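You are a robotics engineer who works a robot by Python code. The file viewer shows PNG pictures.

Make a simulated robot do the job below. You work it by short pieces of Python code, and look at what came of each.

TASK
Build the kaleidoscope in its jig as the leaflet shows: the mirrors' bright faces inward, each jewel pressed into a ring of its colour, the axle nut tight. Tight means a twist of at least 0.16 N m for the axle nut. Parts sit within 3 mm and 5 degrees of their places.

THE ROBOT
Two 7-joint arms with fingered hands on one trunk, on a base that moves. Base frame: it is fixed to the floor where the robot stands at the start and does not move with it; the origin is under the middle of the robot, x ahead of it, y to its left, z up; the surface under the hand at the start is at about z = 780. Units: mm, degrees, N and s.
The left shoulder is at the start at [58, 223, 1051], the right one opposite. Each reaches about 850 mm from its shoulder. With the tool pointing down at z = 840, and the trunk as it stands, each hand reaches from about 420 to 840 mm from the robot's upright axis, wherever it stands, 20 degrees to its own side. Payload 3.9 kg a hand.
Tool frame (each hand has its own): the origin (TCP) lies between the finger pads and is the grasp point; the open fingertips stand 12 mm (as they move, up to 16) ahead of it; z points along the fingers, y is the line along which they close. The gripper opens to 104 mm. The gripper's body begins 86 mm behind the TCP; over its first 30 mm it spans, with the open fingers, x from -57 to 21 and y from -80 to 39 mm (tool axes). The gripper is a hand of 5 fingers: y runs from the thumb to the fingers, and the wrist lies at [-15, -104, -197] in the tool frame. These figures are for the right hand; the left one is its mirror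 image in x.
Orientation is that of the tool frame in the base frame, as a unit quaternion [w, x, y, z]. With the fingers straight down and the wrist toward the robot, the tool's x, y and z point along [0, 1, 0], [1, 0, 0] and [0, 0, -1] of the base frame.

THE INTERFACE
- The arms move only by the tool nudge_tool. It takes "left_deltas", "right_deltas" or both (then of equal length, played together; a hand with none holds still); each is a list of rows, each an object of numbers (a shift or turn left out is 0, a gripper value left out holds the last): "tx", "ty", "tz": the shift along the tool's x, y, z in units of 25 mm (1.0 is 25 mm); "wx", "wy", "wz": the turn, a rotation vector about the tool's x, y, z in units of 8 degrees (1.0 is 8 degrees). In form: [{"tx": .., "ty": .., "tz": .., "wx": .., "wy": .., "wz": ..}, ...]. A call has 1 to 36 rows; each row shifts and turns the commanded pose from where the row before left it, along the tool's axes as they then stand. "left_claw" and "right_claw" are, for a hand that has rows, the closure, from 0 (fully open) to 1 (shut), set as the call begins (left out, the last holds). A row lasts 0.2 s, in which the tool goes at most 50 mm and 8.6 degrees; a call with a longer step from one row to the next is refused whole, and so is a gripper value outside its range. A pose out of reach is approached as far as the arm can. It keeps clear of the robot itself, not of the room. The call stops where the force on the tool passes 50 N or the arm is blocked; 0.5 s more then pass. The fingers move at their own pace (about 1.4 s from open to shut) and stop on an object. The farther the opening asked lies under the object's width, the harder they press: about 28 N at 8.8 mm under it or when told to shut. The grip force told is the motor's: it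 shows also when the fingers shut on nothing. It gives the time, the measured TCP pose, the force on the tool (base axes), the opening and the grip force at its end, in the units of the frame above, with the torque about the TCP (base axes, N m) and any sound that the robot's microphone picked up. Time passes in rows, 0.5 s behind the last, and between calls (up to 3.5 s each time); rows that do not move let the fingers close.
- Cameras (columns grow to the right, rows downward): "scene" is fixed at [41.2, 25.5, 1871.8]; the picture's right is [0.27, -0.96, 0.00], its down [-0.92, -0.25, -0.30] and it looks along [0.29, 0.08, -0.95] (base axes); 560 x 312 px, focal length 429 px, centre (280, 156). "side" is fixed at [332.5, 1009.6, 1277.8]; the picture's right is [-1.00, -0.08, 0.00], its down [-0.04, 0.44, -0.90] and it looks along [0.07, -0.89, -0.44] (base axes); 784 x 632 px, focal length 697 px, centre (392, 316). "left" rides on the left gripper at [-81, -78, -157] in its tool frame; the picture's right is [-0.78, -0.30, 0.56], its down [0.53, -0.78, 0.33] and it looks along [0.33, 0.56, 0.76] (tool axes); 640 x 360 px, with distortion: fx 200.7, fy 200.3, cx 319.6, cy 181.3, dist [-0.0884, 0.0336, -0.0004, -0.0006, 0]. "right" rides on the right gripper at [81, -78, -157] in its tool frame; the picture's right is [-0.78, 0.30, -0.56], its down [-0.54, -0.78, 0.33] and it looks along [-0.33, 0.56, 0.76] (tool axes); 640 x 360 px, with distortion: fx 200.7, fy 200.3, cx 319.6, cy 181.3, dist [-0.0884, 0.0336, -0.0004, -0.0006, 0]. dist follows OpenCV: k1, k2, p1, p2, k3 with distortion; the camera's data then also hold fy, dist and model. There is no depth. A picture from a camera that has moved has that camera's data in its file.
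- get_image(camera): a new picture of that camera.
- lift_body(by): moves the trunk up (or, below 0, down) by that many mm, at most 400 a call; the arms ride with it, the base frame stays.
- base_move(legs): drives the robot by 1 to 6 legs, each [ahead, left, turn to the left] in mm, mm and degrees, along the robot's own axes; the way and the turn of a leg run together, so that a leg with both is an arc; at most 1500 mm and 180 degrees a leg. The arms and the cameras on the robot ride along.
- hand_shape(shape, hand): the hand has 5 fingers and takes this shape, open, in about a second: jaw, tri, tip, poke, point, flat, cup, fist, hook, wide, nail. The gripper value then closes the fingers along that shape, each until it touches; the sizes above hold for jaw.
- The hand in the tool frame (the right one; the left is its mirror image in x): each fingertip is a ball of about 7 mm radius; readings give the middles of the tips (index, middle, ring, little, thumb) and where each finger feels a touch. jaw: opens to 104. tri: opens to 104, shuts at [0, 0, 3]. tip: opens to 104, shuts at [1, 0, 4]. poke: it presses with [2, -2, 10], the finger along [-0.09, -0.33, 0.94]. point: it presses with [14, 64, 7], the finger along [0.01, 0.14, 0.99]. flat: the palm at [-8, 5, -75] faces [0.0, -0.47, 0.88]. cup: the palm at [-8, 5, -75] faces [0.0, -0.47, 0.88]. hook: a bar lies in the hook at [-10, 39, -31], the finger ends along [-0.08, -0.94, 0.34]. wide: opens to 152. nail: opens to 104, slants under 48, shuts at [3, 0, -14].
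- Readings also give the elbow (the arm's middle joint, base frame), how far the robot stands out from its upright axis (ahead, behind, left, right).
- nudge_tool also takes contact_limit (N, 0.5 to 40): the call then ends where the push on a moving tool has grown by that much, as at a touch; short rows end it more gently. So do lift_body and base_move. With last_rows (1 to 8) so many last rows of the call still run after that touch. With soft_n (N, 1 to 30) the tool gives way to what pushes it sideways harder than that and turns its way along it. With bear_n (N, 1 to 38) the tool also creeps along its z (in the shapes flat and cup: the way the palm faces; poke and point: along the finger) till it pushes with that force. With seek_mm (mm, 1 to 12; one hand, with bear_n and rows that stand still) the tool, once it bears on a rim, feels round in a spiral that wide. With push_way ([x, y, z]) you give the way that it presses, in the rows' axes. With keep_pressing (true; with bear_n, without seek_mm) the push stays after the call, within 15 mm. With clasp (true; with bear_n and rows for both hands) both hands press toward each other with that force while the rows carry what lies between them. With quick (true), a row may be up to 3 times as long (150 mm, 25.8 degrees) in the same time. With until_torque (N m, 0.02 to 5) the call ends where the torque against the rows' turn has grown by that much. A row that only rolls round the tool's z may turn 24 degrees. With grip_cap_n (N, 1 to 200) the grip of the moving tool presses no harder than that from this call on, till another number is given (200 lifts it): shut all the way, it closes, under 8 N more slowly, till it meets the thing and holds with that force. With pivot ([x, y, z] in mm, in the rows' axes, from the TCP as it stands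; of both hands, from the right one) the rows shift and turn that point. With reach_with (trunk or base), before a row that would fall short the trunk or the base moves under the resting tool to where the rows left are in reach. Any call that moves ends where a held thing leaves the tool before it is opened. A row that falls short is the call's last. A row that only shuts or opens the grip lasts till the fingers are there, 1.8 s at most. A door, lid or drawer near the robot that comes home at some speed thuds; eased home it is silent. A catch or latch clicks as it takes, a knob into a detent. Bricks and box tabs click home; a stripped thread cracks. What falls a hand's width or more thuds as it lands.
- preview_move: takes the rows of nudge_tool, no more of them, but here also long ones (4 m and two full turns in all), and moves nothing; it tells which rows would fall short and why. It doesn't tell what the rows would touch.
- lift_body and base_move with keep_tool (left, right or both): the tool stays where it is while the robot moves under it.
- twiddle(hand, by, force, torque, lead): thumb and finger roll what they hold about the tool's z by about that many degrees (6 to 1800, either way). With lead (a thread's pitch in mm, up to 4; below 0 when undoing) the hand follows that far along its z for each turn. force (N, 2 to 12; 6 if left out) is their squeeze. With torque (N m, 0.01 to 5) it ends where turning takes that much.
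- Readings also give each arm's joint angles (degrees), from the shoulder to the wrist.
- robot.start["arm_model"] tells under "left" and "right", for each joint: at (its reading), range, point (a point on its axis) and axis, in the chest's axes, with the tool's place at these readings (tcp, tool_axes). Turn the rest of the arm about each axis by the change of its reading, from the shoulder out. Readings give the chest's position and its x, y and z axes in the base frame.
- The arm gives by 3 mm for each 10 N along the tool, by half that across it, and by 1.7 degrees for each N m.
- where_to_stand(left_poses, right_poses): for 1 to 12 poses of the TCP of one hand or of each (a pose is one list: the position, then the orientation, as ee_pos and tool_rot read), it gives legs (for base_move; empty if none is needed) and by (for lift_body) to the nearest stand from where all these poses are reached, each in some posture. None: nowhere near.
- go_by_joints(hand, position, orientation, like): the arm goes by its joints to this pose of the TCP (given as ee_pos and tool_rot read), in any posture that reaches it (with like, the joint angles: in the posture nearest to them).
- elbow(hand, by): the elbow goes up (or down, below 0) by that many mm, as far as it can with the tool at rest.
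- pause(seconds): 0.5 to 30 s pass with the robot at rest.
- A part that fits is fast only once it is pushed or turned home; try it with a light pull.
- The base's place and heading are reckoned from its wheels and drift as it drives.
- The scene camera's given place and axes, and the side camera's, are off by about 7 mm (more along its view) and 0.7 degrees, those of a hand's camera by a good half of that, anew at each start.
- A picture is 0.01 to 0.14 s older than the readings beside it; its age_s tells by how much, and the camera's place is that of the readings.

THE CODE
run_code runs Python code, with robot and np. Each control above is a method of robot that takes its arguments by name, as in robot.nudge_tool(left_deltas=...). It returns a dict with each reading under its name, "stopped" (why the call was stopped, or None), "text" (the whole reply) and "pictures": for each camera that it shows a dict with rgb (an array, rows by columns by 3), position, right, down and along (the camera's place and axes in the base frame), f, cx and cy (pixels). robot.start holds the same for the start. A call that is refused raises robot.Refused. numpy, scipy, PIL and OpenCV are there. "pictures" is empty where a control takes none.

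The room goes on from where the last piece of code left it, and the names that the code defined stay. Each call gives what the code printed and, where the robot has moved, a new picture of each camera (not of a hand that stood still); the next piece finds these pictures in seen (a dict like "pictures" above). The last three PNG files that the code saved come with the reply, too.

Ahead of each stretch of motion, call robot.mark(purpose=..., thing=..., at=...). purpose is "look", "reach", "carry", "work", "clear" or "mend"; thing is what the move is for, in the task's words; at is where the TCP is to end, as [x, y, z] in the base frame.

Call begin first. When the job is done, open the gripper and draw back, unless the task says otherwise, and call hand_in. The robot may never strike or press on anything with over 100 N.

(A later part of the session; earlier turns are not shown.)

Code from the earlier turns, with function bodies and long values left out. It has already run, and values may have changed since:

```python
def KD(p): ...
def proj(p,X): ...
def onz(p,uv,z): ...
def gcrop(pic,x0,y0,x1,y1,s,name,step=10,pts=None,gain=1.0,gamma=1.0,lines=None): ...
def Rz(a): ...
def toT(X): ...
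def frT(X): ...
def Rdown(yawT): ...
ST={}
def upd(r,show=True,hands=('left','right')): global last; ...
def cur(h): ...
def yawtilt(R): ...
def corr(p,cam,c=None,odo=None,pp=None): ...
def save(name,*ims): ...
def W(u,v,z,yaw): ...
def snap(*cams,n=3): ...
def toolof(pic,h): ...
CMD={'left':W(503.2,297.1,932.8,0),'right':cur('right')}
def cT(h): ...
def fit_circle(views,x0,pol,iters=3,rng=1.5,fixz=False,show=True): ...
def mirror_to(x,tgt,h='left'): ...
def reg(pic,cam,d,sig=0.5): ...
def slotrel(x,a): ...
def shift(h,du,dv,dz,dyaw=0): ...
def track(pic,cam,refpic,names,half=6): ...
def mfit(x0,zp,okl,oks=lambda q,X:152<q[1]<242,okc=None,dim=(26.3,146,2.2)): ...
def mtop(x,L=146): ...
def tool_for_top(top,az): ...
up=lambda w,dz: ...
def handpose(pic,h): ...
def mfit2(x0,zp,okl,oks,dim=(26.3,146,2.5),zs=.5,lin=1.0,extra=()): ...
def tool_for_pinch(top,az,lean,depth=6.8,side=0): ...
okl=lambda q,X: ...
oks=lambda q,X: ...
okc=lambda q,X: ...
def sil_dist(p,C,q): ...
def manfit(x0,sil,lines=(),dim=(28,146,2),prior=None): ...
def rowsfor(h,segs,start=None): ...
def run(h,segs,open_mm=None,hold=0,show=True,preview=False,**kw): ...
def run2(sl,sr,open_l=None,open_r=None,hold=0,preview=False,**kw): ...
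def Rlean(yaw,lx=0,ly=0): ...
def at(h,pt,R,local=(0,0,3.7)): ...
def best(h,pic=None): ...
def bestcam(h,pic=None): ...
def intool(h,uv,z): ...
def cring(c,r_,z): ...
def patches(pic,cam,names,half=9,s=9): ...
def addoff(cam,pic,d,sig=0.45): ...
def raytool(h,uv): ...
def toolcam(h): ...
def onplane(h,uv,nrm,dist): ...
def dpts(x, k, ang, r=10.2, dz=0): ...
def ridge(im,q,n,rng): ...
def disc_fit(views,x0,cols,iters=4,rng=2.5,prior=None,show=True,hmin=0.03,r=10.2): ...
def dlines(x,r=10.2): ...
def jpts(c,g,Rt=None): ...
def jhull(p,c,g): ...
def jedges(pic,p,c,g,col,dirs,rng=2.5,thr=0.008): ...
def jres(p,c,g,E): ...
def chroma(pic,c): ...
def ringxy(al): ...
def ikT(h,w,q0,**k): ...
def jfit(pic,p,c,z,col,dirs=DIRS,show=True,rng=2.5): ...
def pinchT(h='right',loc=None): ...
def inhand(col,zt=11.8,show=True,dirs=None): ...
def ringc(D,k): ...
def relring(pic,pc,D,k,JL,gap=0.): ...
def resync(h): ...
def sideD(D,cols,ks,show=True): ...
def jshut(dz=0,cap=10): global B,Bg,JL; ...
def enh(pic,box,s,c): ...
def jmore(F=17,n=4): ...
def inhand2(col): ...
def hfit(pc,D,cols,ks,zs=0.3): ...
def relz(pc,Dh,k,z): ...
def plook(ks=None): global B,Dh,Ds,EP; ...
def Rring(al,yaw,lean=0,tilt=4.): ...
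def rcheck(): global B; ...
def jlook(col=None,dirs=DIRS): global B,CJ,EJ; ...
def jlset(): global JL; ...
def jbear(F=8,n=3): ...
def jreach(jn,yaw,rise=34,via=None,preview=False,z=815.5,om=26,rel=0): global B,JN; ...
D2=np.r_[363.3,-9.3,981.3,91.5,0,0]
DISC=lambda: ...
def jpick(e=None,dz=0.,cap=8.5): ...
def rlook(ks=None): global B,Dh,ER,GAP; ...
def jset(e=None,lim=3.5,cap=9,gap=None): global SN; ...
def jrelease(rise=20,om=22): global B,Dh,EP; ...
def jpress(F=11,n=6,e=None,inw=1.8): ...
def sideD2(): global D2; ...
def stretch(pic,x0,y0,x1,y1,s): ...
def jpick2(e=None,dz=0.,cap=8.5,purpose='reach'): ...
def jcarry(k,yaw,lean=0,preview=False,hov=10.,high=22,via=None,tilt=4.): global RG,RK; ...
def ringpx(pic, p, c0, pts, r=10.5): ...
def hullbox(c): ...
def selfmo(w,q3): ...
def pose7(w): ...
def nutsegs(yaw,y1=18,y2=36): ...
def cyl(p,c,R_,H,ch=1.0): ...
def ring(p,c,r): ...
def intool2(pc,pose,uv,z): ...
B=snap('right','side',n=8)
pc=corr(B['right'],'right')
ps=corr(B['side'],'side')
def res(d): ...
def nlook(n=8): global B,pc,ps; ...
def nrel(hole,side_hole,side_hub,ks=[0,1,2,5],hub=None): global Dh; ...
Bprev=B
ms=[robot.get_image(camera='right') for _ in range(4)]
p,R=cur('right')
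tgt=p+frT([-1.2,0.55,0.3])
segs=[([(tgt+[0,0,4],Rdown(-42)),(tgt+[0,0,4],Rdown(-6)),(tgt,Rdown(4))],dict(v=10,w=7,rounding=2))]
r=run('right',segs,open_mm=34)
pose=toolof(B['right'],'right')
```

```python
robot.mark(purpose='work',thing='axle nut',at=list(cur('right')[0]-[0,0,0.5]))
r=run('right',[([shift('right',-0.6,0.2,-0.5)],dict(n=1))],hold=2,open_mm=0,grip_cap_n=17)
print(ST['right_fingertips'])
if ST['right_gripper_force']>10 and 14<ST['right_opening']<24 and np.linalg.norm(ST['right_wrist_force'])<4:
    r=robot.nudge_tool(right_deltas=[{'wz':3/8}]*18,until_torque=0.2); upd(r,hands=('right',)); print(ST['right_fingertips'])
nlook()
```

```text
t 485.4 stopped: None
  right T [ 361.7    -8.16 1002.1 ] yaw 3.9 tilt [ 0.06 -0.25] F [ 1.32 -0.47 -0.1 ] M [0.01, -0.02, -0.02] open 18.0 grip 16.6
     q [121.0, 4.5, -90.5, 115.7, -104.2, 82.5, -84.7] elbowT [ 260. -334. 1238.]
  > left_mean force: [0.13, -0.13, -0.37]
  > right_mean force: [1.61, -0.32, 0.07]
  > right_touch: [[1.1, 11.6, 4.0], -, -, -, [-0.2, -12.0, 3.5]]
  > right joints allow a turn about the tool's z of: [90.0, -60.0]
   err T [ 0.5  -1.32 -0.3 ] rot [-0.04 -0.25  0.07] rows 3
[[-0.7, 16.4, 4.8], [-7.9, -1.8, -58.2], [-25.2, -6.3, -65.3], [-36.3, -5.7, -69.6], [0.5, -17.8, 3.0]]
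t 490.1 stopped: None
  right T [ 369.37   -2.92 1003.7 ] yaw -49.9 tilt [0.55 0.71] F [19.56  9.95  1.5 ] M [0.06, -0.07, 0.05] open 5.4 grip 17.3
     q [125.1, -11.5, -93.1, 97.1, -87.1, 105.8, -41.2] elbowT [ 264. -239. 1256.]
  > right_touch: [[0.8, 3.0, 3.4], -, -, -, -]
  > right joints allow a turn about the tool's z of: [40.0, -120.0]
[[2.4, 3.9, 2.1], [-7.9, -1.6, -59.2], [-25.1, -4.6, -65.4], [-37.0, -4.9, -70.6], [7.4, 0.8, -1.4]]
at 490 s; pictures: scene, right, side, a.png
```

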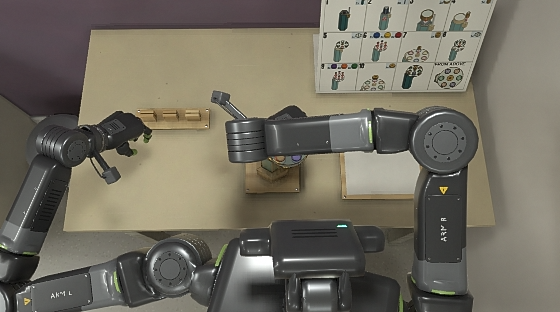

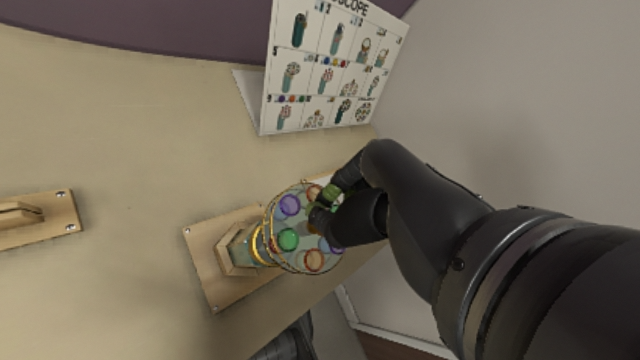

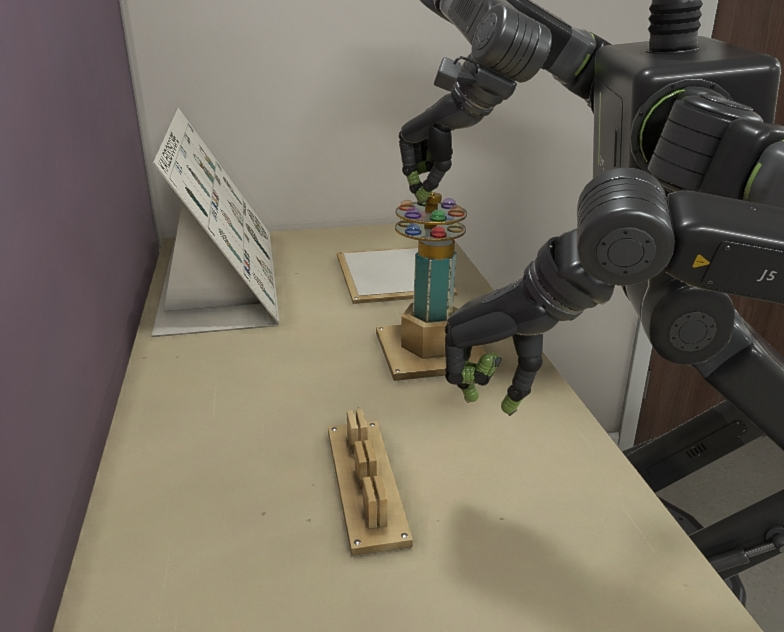

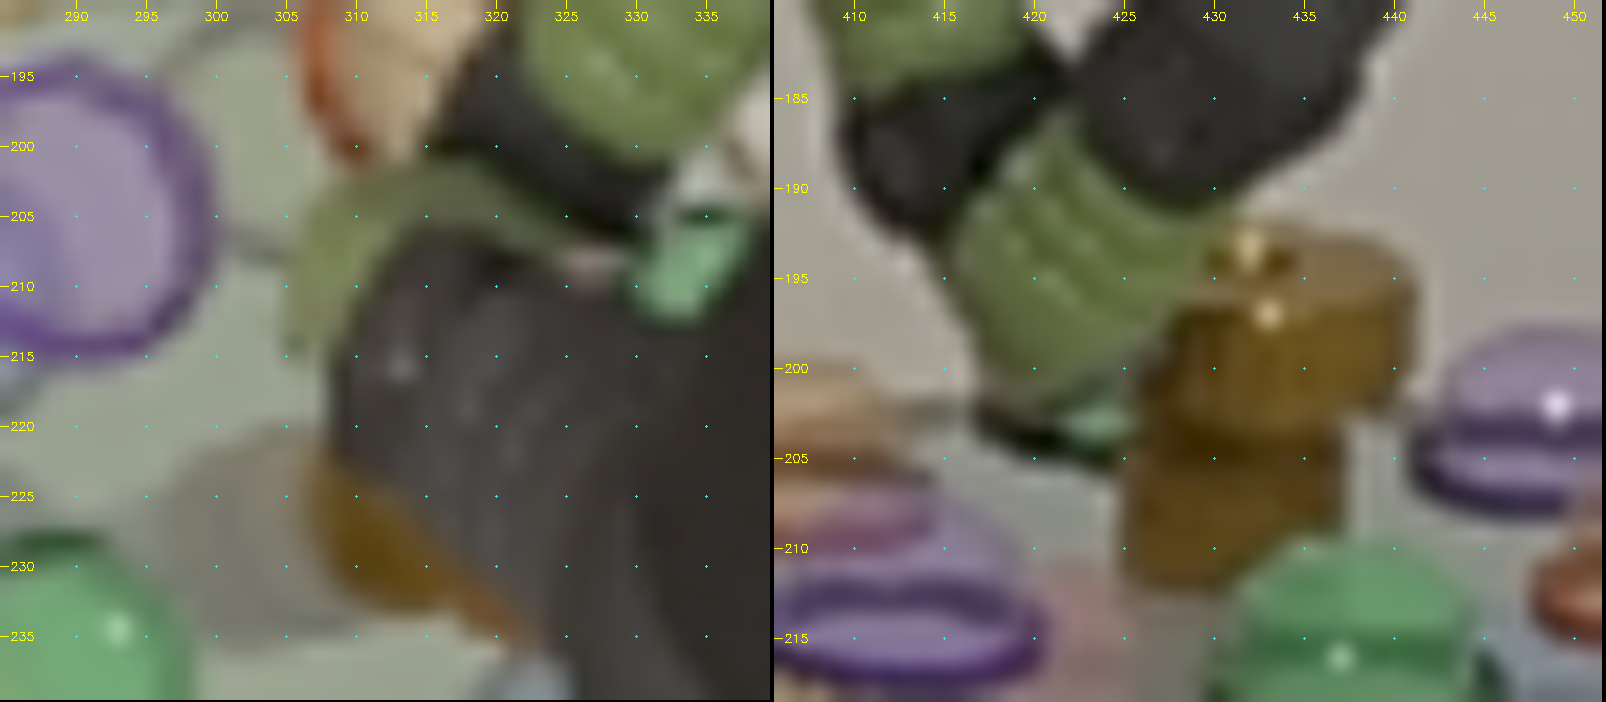

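```python
CMD['right']=(CMD['right'][0],Rz(-54)@CMD['right'][1])
print(cT('right'),yawtilt(CMD['right'][1]))
robot.mark(purpose='mend',thing='axle nut',at=list(CMD['right'][0]+frT([15.5,9,1])))
r=run('right',[([shift('right',15.5,9,1.0)],dict(n=5,ease=False))])
print(ST['right_fingertips'],ST['chest position'])
nlook()
save('b.png',gcrop(B['side'],370,170,490,380,4,None,gamma=0.8,step=0),gcrop(Bprev['side'],370,170,490,380,4,None,gamma=0.8,step=0))
```

```text
[ 361.2    -6.84 1002.4 ] (np.float64(-49.999999999999986), array([0., 0.]))
t 491.3 stopped: stopped in row 4 (right hand): the held thing left the tool; the commanded pose is now the measured one
  right T [ 371.79   -1.3  1004.2 ] yaw -50.4 tilt [0.11 0.02] F [3.56 2.75 1.5 ] M [0.04, 0.0, 0.02] open 0.0 grip 14.7
     q [124.9, -12.7, -93.5, 94.6, -86.9, 106.2, -42.5] elbowT [ 266. -234. 1252.]
  > right_touch: [[-3.2, 4.9, 4.1], -, -, -, [-3.8, -2.7, 2.9]]
  > right joints allow a turn about the tool's z of: [30.0, -120.0]
  > stopped in row 4 (right hand): the held thing left the tool; the commanded pose is now the measured one
   err T [-4.91 -3.47  0.8 ] rot [-0.05  0.1   0.43] rows 5
[[0.8, 8.2, 4.1], [-8.9, -4.1, -47.5], [-25.0, -6.9, -55.2], [-36.1, -7.8, -62.0], [2.7, -5.2, 3.0]] [-0.7, -18.4, 1105.8]
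at 491 s; pictures: scene, right, side, a.png, b.png
```

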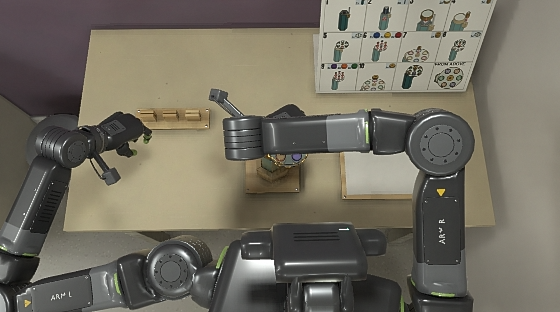

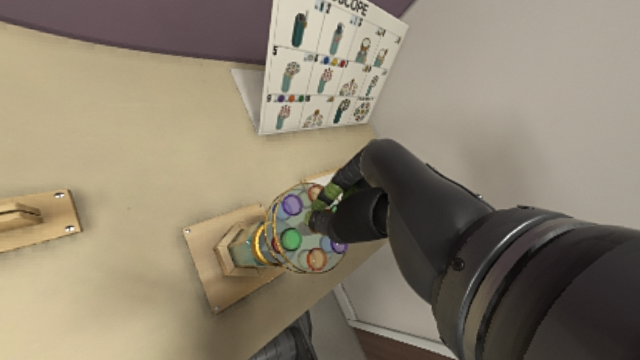

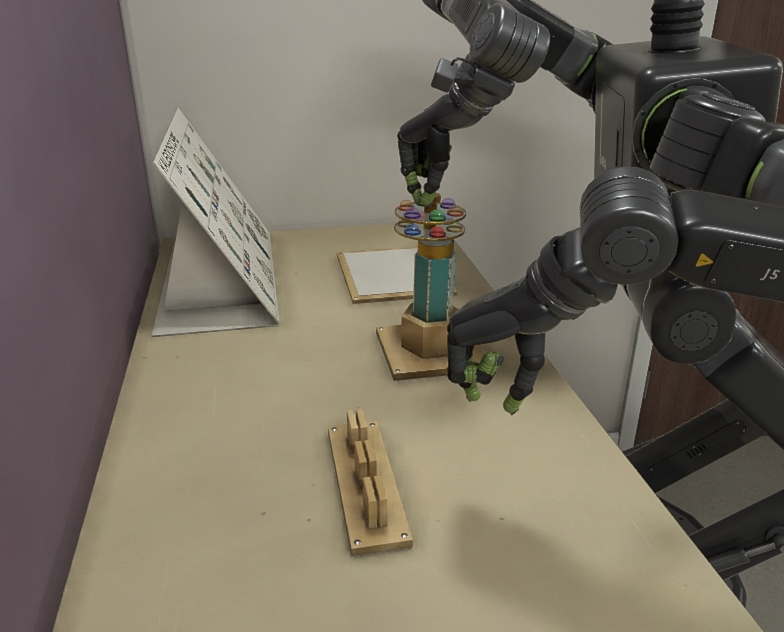

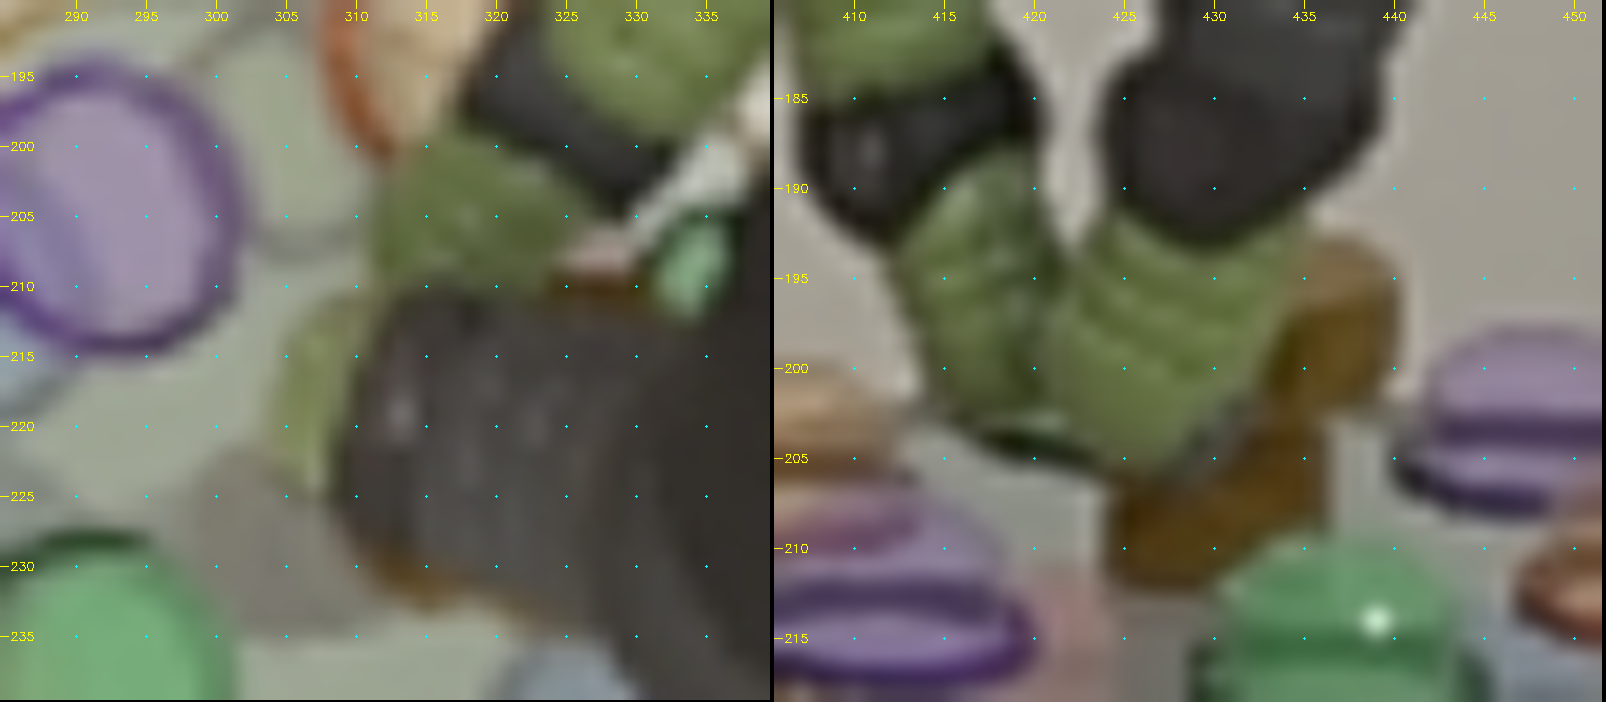

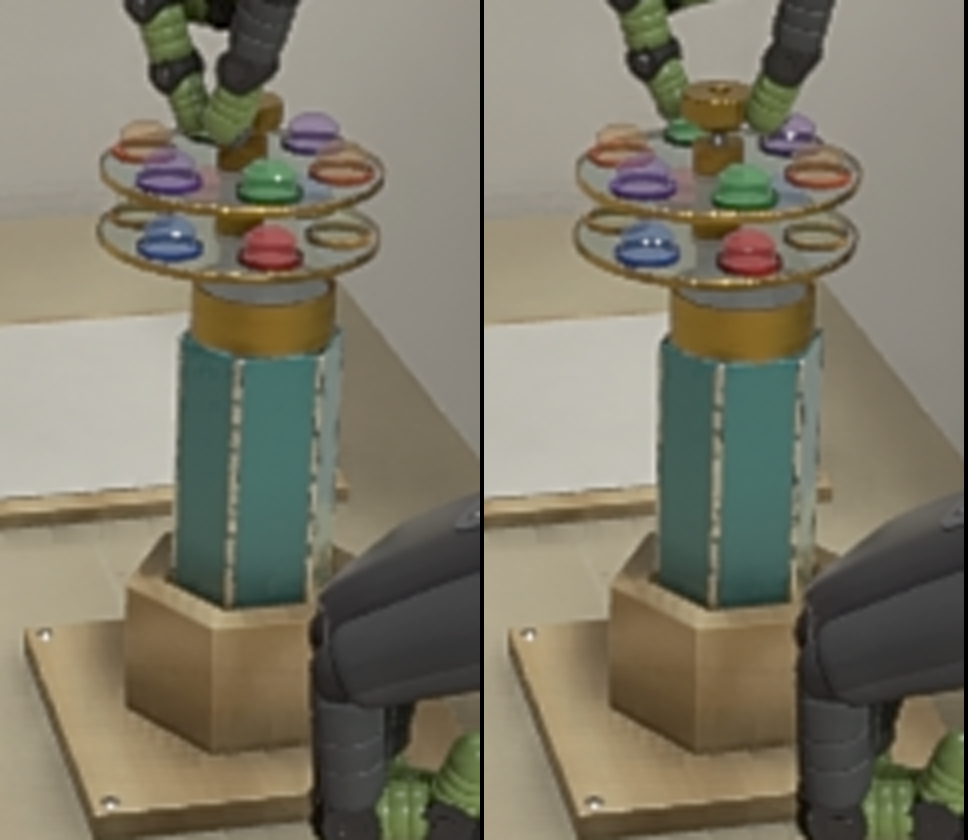

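```python
CMD['right']=cur('right'); c=CMD['right']
g=W(362,-7,1030,22)
segs=[([shift('right',6,4.5,1.5)],dict(n=2,ease=False)),([shift('right',7,5,16),W(370,0,1030,-20),g],dict(v=12,w=8,rounding=8))]
run('right',segs,preview=True)
robot.mark(purpose='mend',thing='axle nut',at=list(g[0]))
r=run('right',segs)
if r['stopped'] is None:
    r=robot.hand_shape(shape='tri',hand='right'); upd(r,hands=('right',)); print(ST['right_fingertips'])
B=snap('right','side',n=6); pc=corr(B['right'],'right'); ps=corr(B['side'],'side')
save('a.png',gcrop(B['right'],250,160,380,280,6,None,gamma=0.8,step=10),gcrop(B['side'],385,180,475,260,9,None,gamma=0.7))
```

```text
14 every row is in reach
t 494.6 stopped: None
  right T [ 360.29   -8.39 1030.  ] yaw 22.1 tilt [0.31 0.18] F [ 0.41  0.72 -1.1 ] M [0.0, 0.01, 0.01] open 0.0 grip 16.9
     q [118.0, 10.6, -84.7, 115.8, -101.9, 75.9, -106.7] elbowT [ 251. -367. 1225.]
  > right joints allow a turn about the tool's z of: [100.0, -40.0]
   err T [-1.71 -1.39  0.  ] rot [-0.36  0.05 -0.08] rows 14
t 495.5 stopped: None
  right T [ 360.31   -8.3  1029.9 ] yaw 22.1 tilt [0.24 0.09] F [ 0.72 -0.41  0.1 ] M [-0.01, 0.03, 0.02] open 98.2 grip 0.2
     q [118.1, 10.6, -84.8, 115.8, -101.9, 76.0, -106.7] elbowT [ 251. -367. 1225.]
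[[6.6, 53.3, 5.0], [-8.4, 57.2, 4.1], [-25.8, -5.8, -59.4], [-35.1, -7.8, -65.1], [0.2, -55.3, 3.2]]
at 496 s; pictures: scene, right, side, a.png
```

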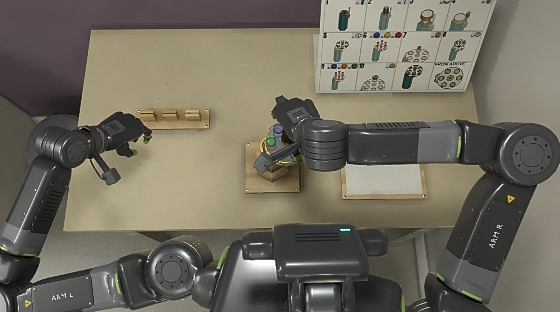

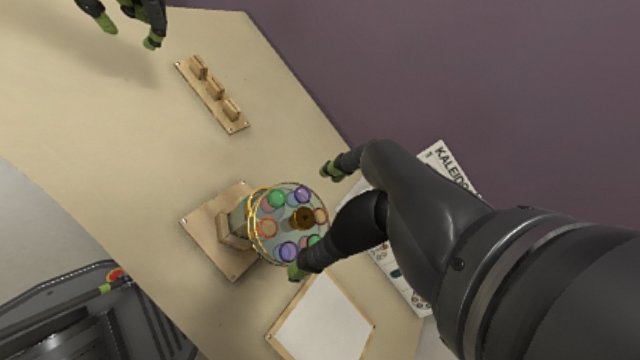

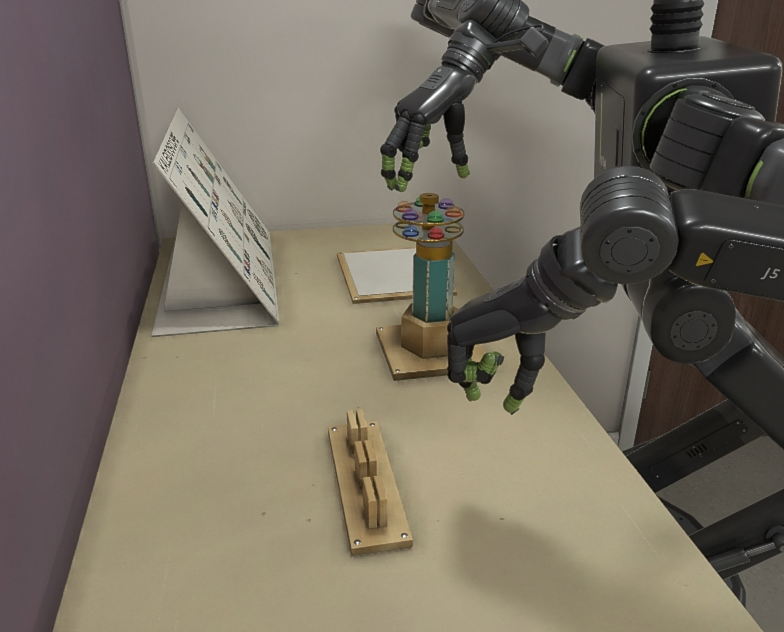

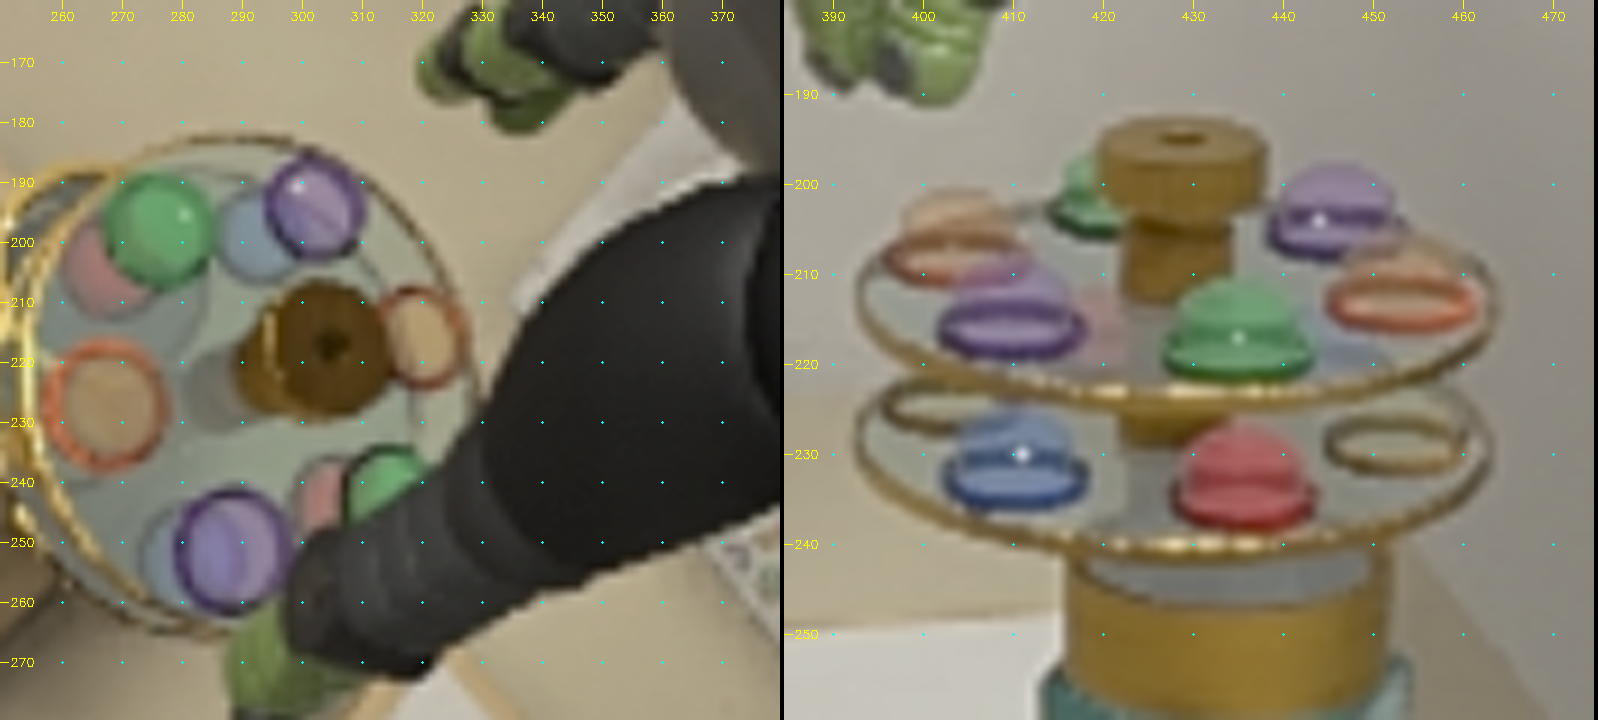

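```python
Nh=toT(onz(pc,(304.6,217.3),1003.6))[0]; print(Nh)
pose=toolof(B['right'],'right'); pt=toT(pose[0]+pose[1]@np.array([-0.7,1.4,-1.])); print(pt,Nh-pt)
e=Nh-pt
robot.mark(purpose='reach',thing='axle nut',at=list(cur('right')[0]+frT(e)))
r=run('right',[([shift('right',e[0],e[1],-7)],dict(n=3,ease=False)),([shift('right',e[0],e[1],e[2]+.3)],dict(n=4))],open_mm=36)
print(ST['right_fingertips'])
nlook()
```

```text
[ 363.28   -7.36 1003.6 ]
[ 362.65   -9.12 1029.85] [  0.63   1.76 -26.25]
t 497.4 stopped: None
  right T [ 361.2    -4.71 1003.  ] yaw 21.9 tilt [ 0.25 -0.07] F [0.21 0.77 0.1 ] M [-0.02, -0.01, 0.01] open 35.5 grip 0.1
     q [115.8, 9.9, -87.4, 117.2, -105.9, 74.8, -104.3] elbowT [ 258. -361. 1217.]
  > right joints allow a turn about the tool's z of: [100.0, -40.0]
   err T [-1.43  0.53 -1.05] rot [-0.2  -0.15  0.07] rows 7
[[8.7, 25.0, 4.0], [-9.1, 24.2, 3.8], [-24.8, -6.6, -54.9], [-35.4, -7.9, -61.8], [-0.5, -25.3, 3.0]]
at 497 s; pictures: scene, right, side, a.png
```

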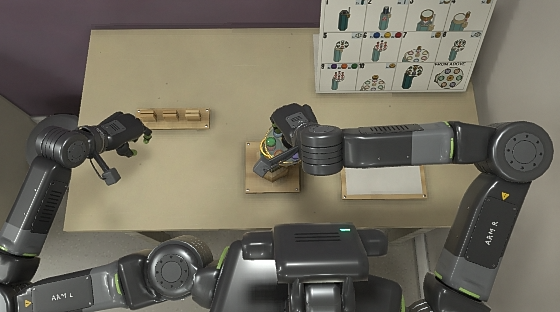

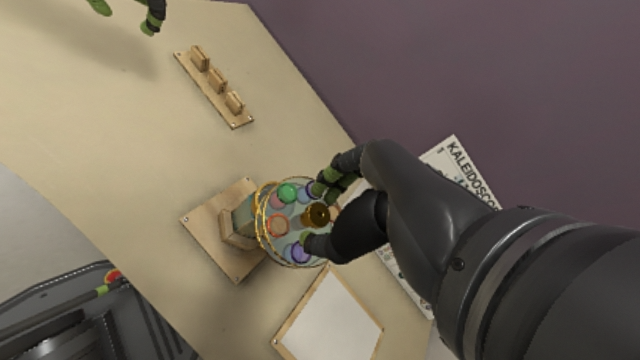

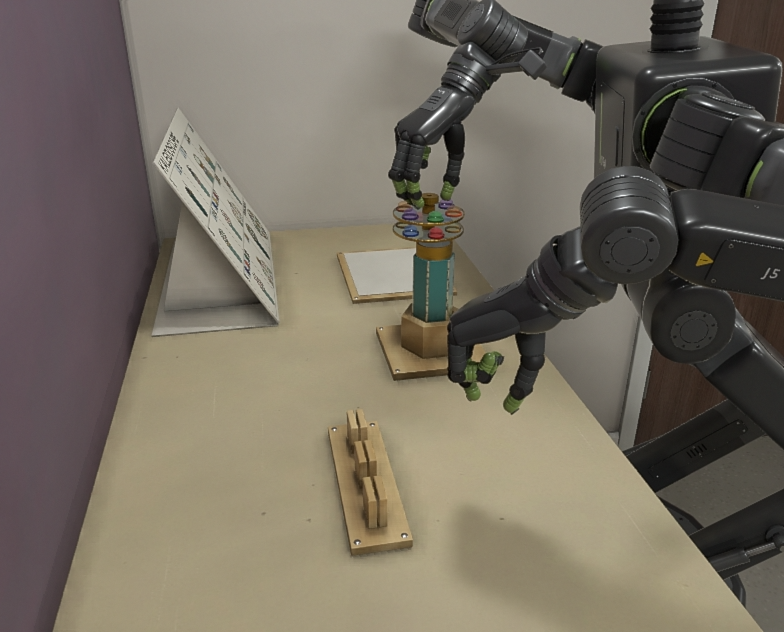

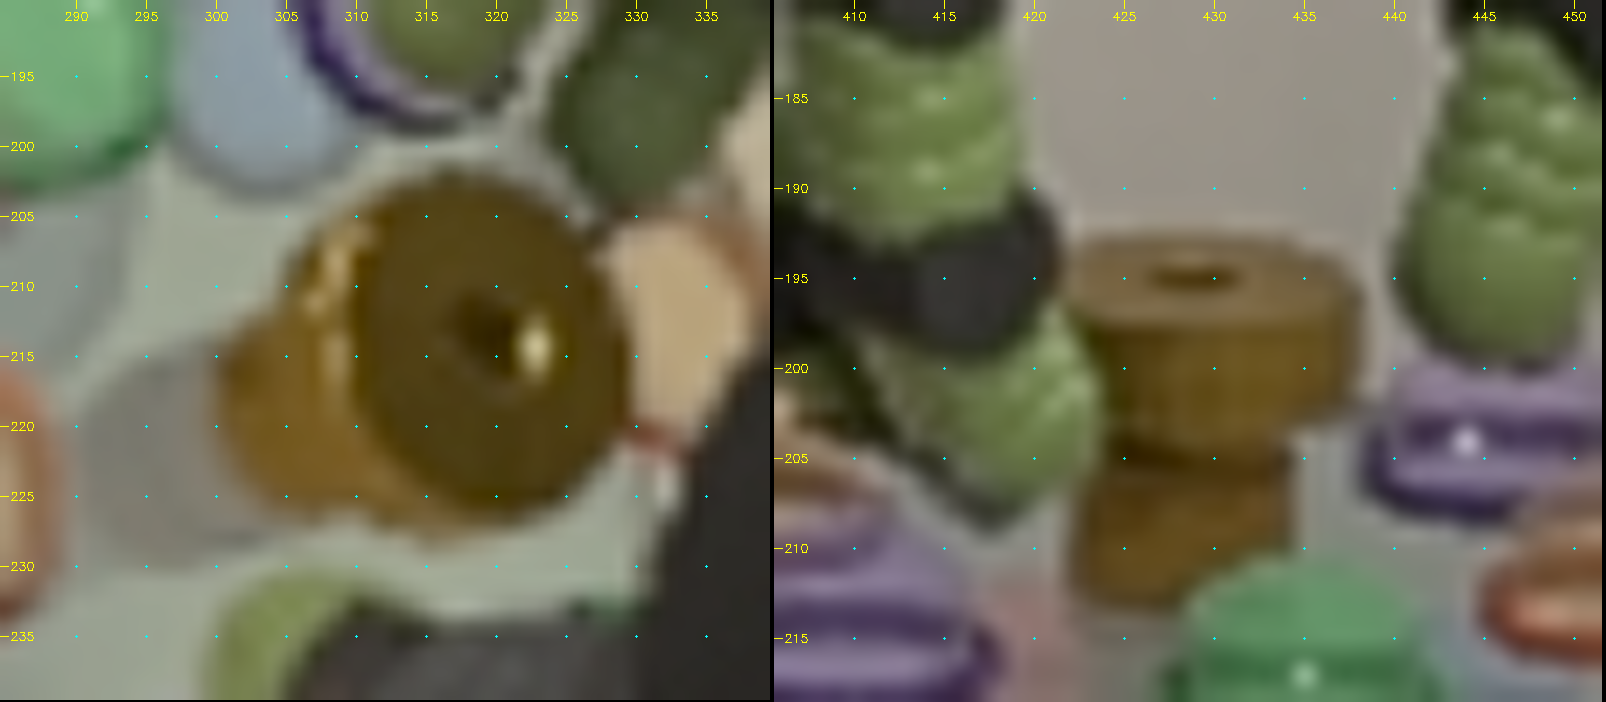

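```python
pose=toolof(B['right'],'right'); NT=intool2(pc,pose,(319.7,214.0),-1.); print(NT)
e=toT(pose[1]@(NT-np.array([-0.5,1.5,-1.]))); print(e)
r=run('right',[([shift('right',e[0],e[1],0)],dict(n=1))],hold=3,open_mm=0,grip_cap_n=13)
print(ST['right_fingertips'])
nlook()
```

```text
[-1.83  1.63 -1.  ]
[ 0.62 -1.18  0.  ]
t 499.5 stopped: None
  right T [ 362.37   -8.35 1003.3 ] yaw 22.1 tilt [0.31 0.18] F [-0.78 -0.2   1.8 ] M [-0.01, -0.02, -0.01] open 19.4 grip 9.5
     q [115.7, 10.3, -87.4, 117.3, -105.9, 74.7, -104.7] elbowT [ 258. -367. 1212.]
  > left_mean force: [0.16, 0.03, 0.02]
  > right_mean force: [-0.2, -0.08, 0.24]
  > right_touch: [[5.8, 10.5, 4.0], [-6.6, 12.2, 4.0], -, -, [0.7, -11.2, 2.3]]
  > right joints allow a turn about the tool's z of: [110.0, -40.0]
   err T [-0.88 -1.93 -0.75] rot [-0.36  0.05 -0.08] rows 4
[[8.9, 15.3, 4.4], [-9.6, 17.4, 4.2], [-25.6, -6.8, -63.2], [-35.5, -6.9, -68.3], [0.3, -16.1, 3.0]]
at 499 s; pictures: scene, right, side, a.png
```

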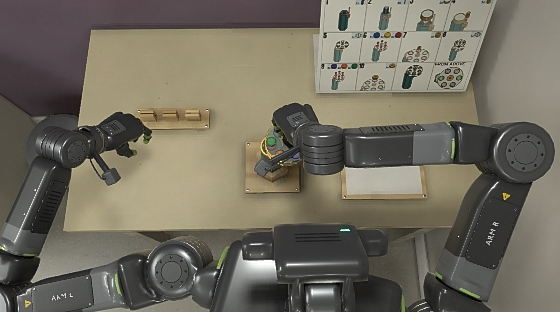

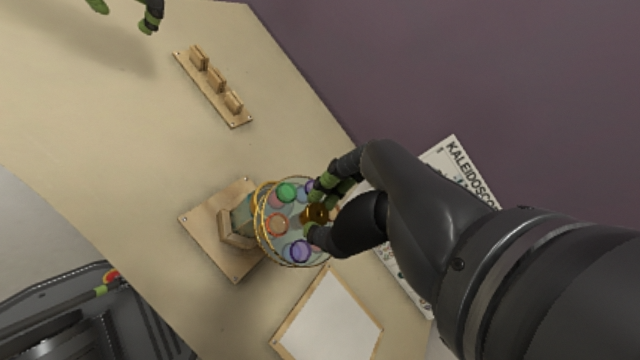

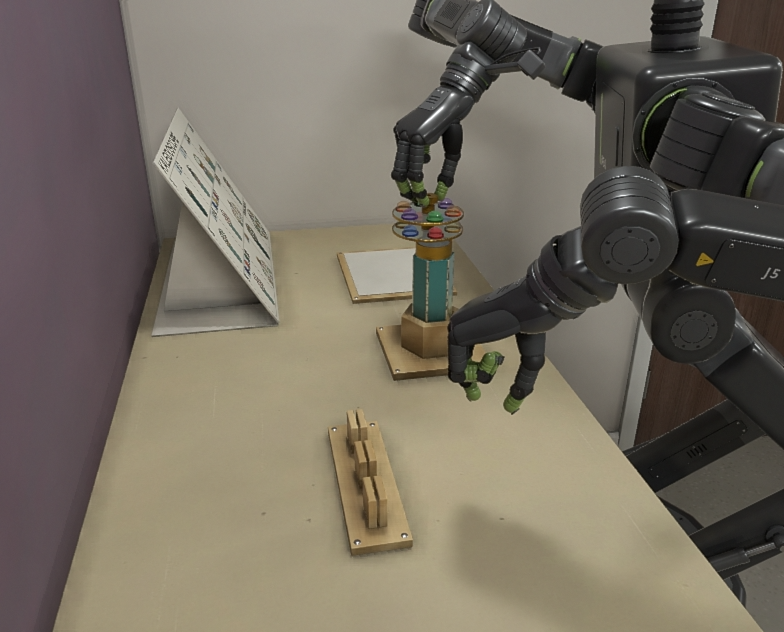

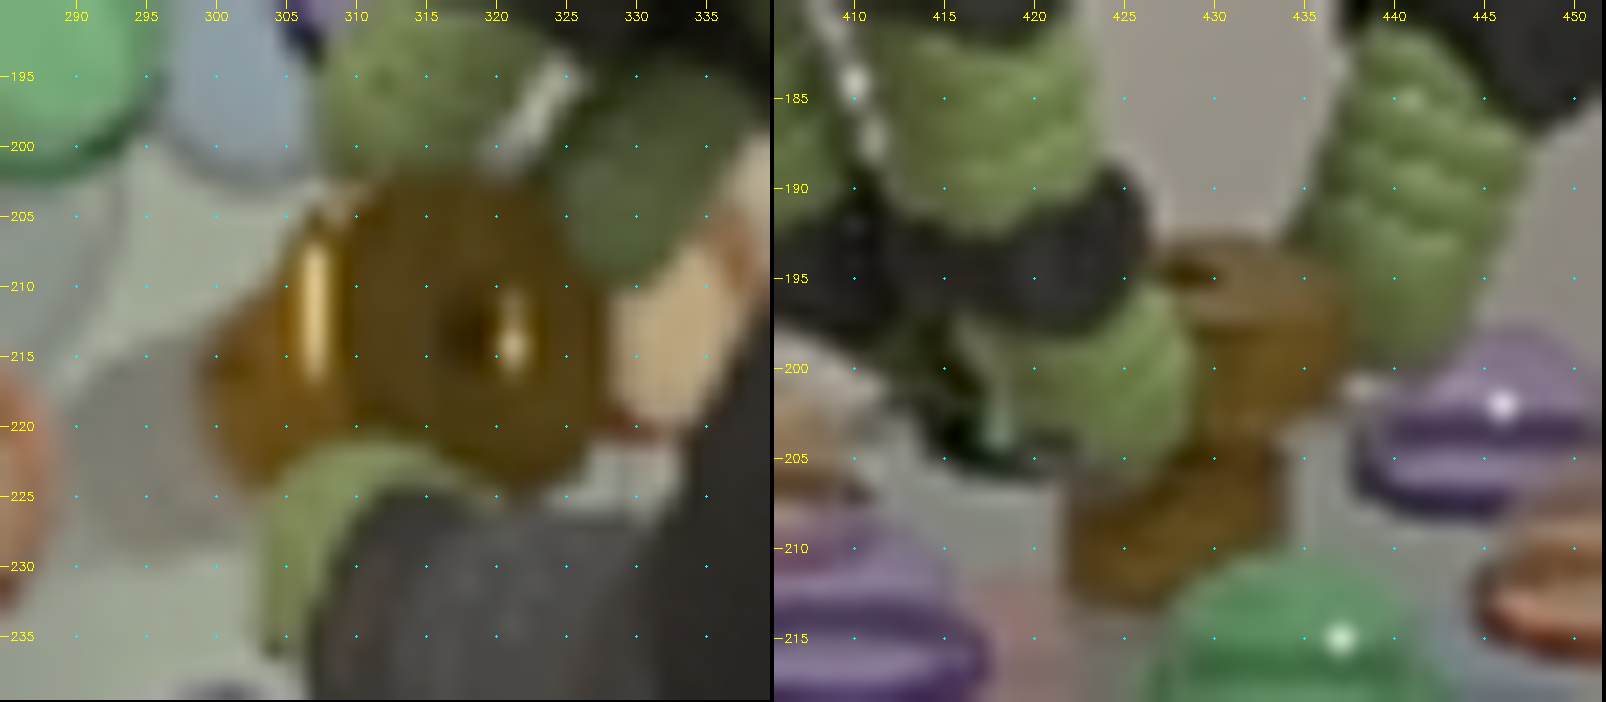

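```python
robot.mark(purpose='work',thing='axle nut',at=list(cur('right')[0]))
def wturn(deg,n,ut=0.2,**kw):
    global r
    r=robot.nudge_tool(right_deltas=[{'wz':deg/n/8}]*n,until_torque=ut,**kw); upd(r,hands=('right',)); print(ST['right_fingertips'])
    CMD['right']=(CMD['right'][0],cur('right')[1])
wturn(16,6)
nlook()
```

```text
t 501.3 stopped: None
  right T [ 361.77   -8.29 1003.  ] yaw 6.0 tilt [0.11 0.4 ] F [-1.24  0.03  0.4 ] M [-0.01, -0.01, 0.09] open 18.5 grip 13.2
     q [118.3, 5.6, -88.5, 116.0, -105.8, 83.3, -87.5] elbowT [ 264. -340. 1228.]
  > right_touch: [[4.2, 9.4, 3.0], [-7.6, 12.5, 3.1], -, -, [-0.3, -10.2, 2.8]]
  > right joints allow a turn about the tool's z of: [90.0, -60.0]
[[8.4, 12.3, 2.9], [-9.2, 17.7, 3.1], [-25.1, -3.9, -64.7], [-36.8, -5.3, -70.9], [1.3, -16.2, 3.2]]
at 501 s; pictures: scene, right, side, a.png
```

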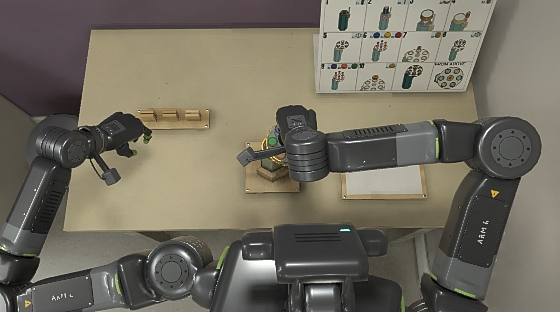

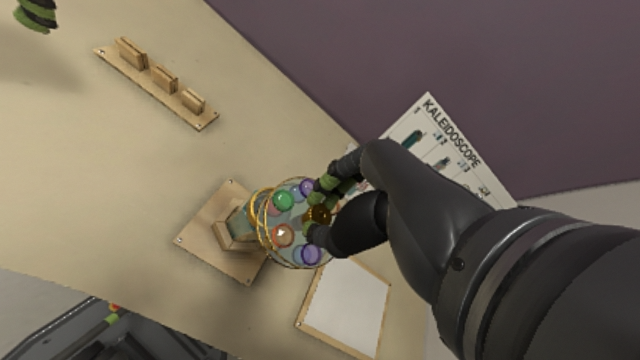

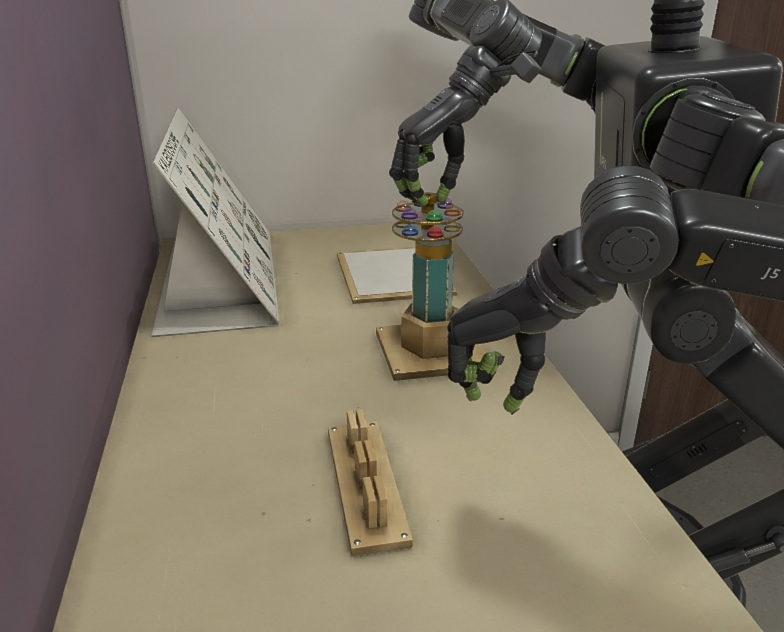

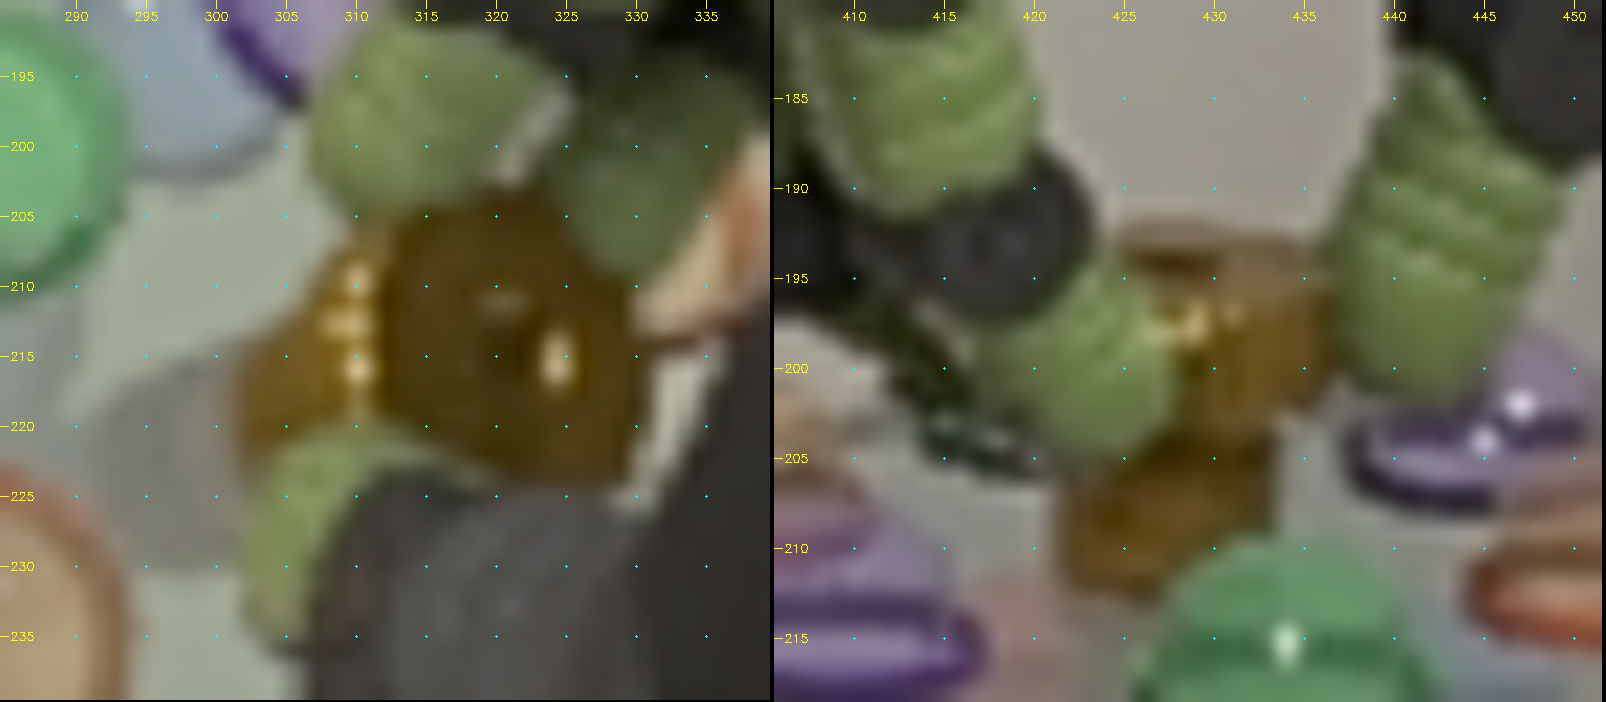

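```python
r=robot.nudge_tool(right_deltas=[{'wz':2.4/8,'tx':-0.25/25}]*5,until_torque=0.12); upd(r,hands=('right',)); print(ST['right_fingertips'])
nlook()
```

```text
t 502.8 stopped: None
  right T [ 361.84   -8.41 1003.1 ] yaw -5.9 tilt [-0.1   0.35] F [0.18 2.54 0.4 ] M [0.04, 0.0, 0.14] open 19.6 grip 12.6
     q [120.0, 1.8, -89.1, 113.6, -103.5, 89.6, -76.3] elbowT [ 263. -319. 1236.]
  > right_touch: [[4.6, 10.3, 2.4], [-7.7, 13.8, 3.1], -, -, [-2.3, -10.4, 1.7]]
  > right joints allow a turn about the tool's z of: [80.0, -70.0]
[[9.0, 11.5, 2.8], [-9.0, 17.2, 3.5], [-25.1, -3.9, -64.7], [-36.8, -5.3, -70.9], [-0.4, -16.3, 2.3]]
at 503 s; pictures: scene, right, side, a.png
```

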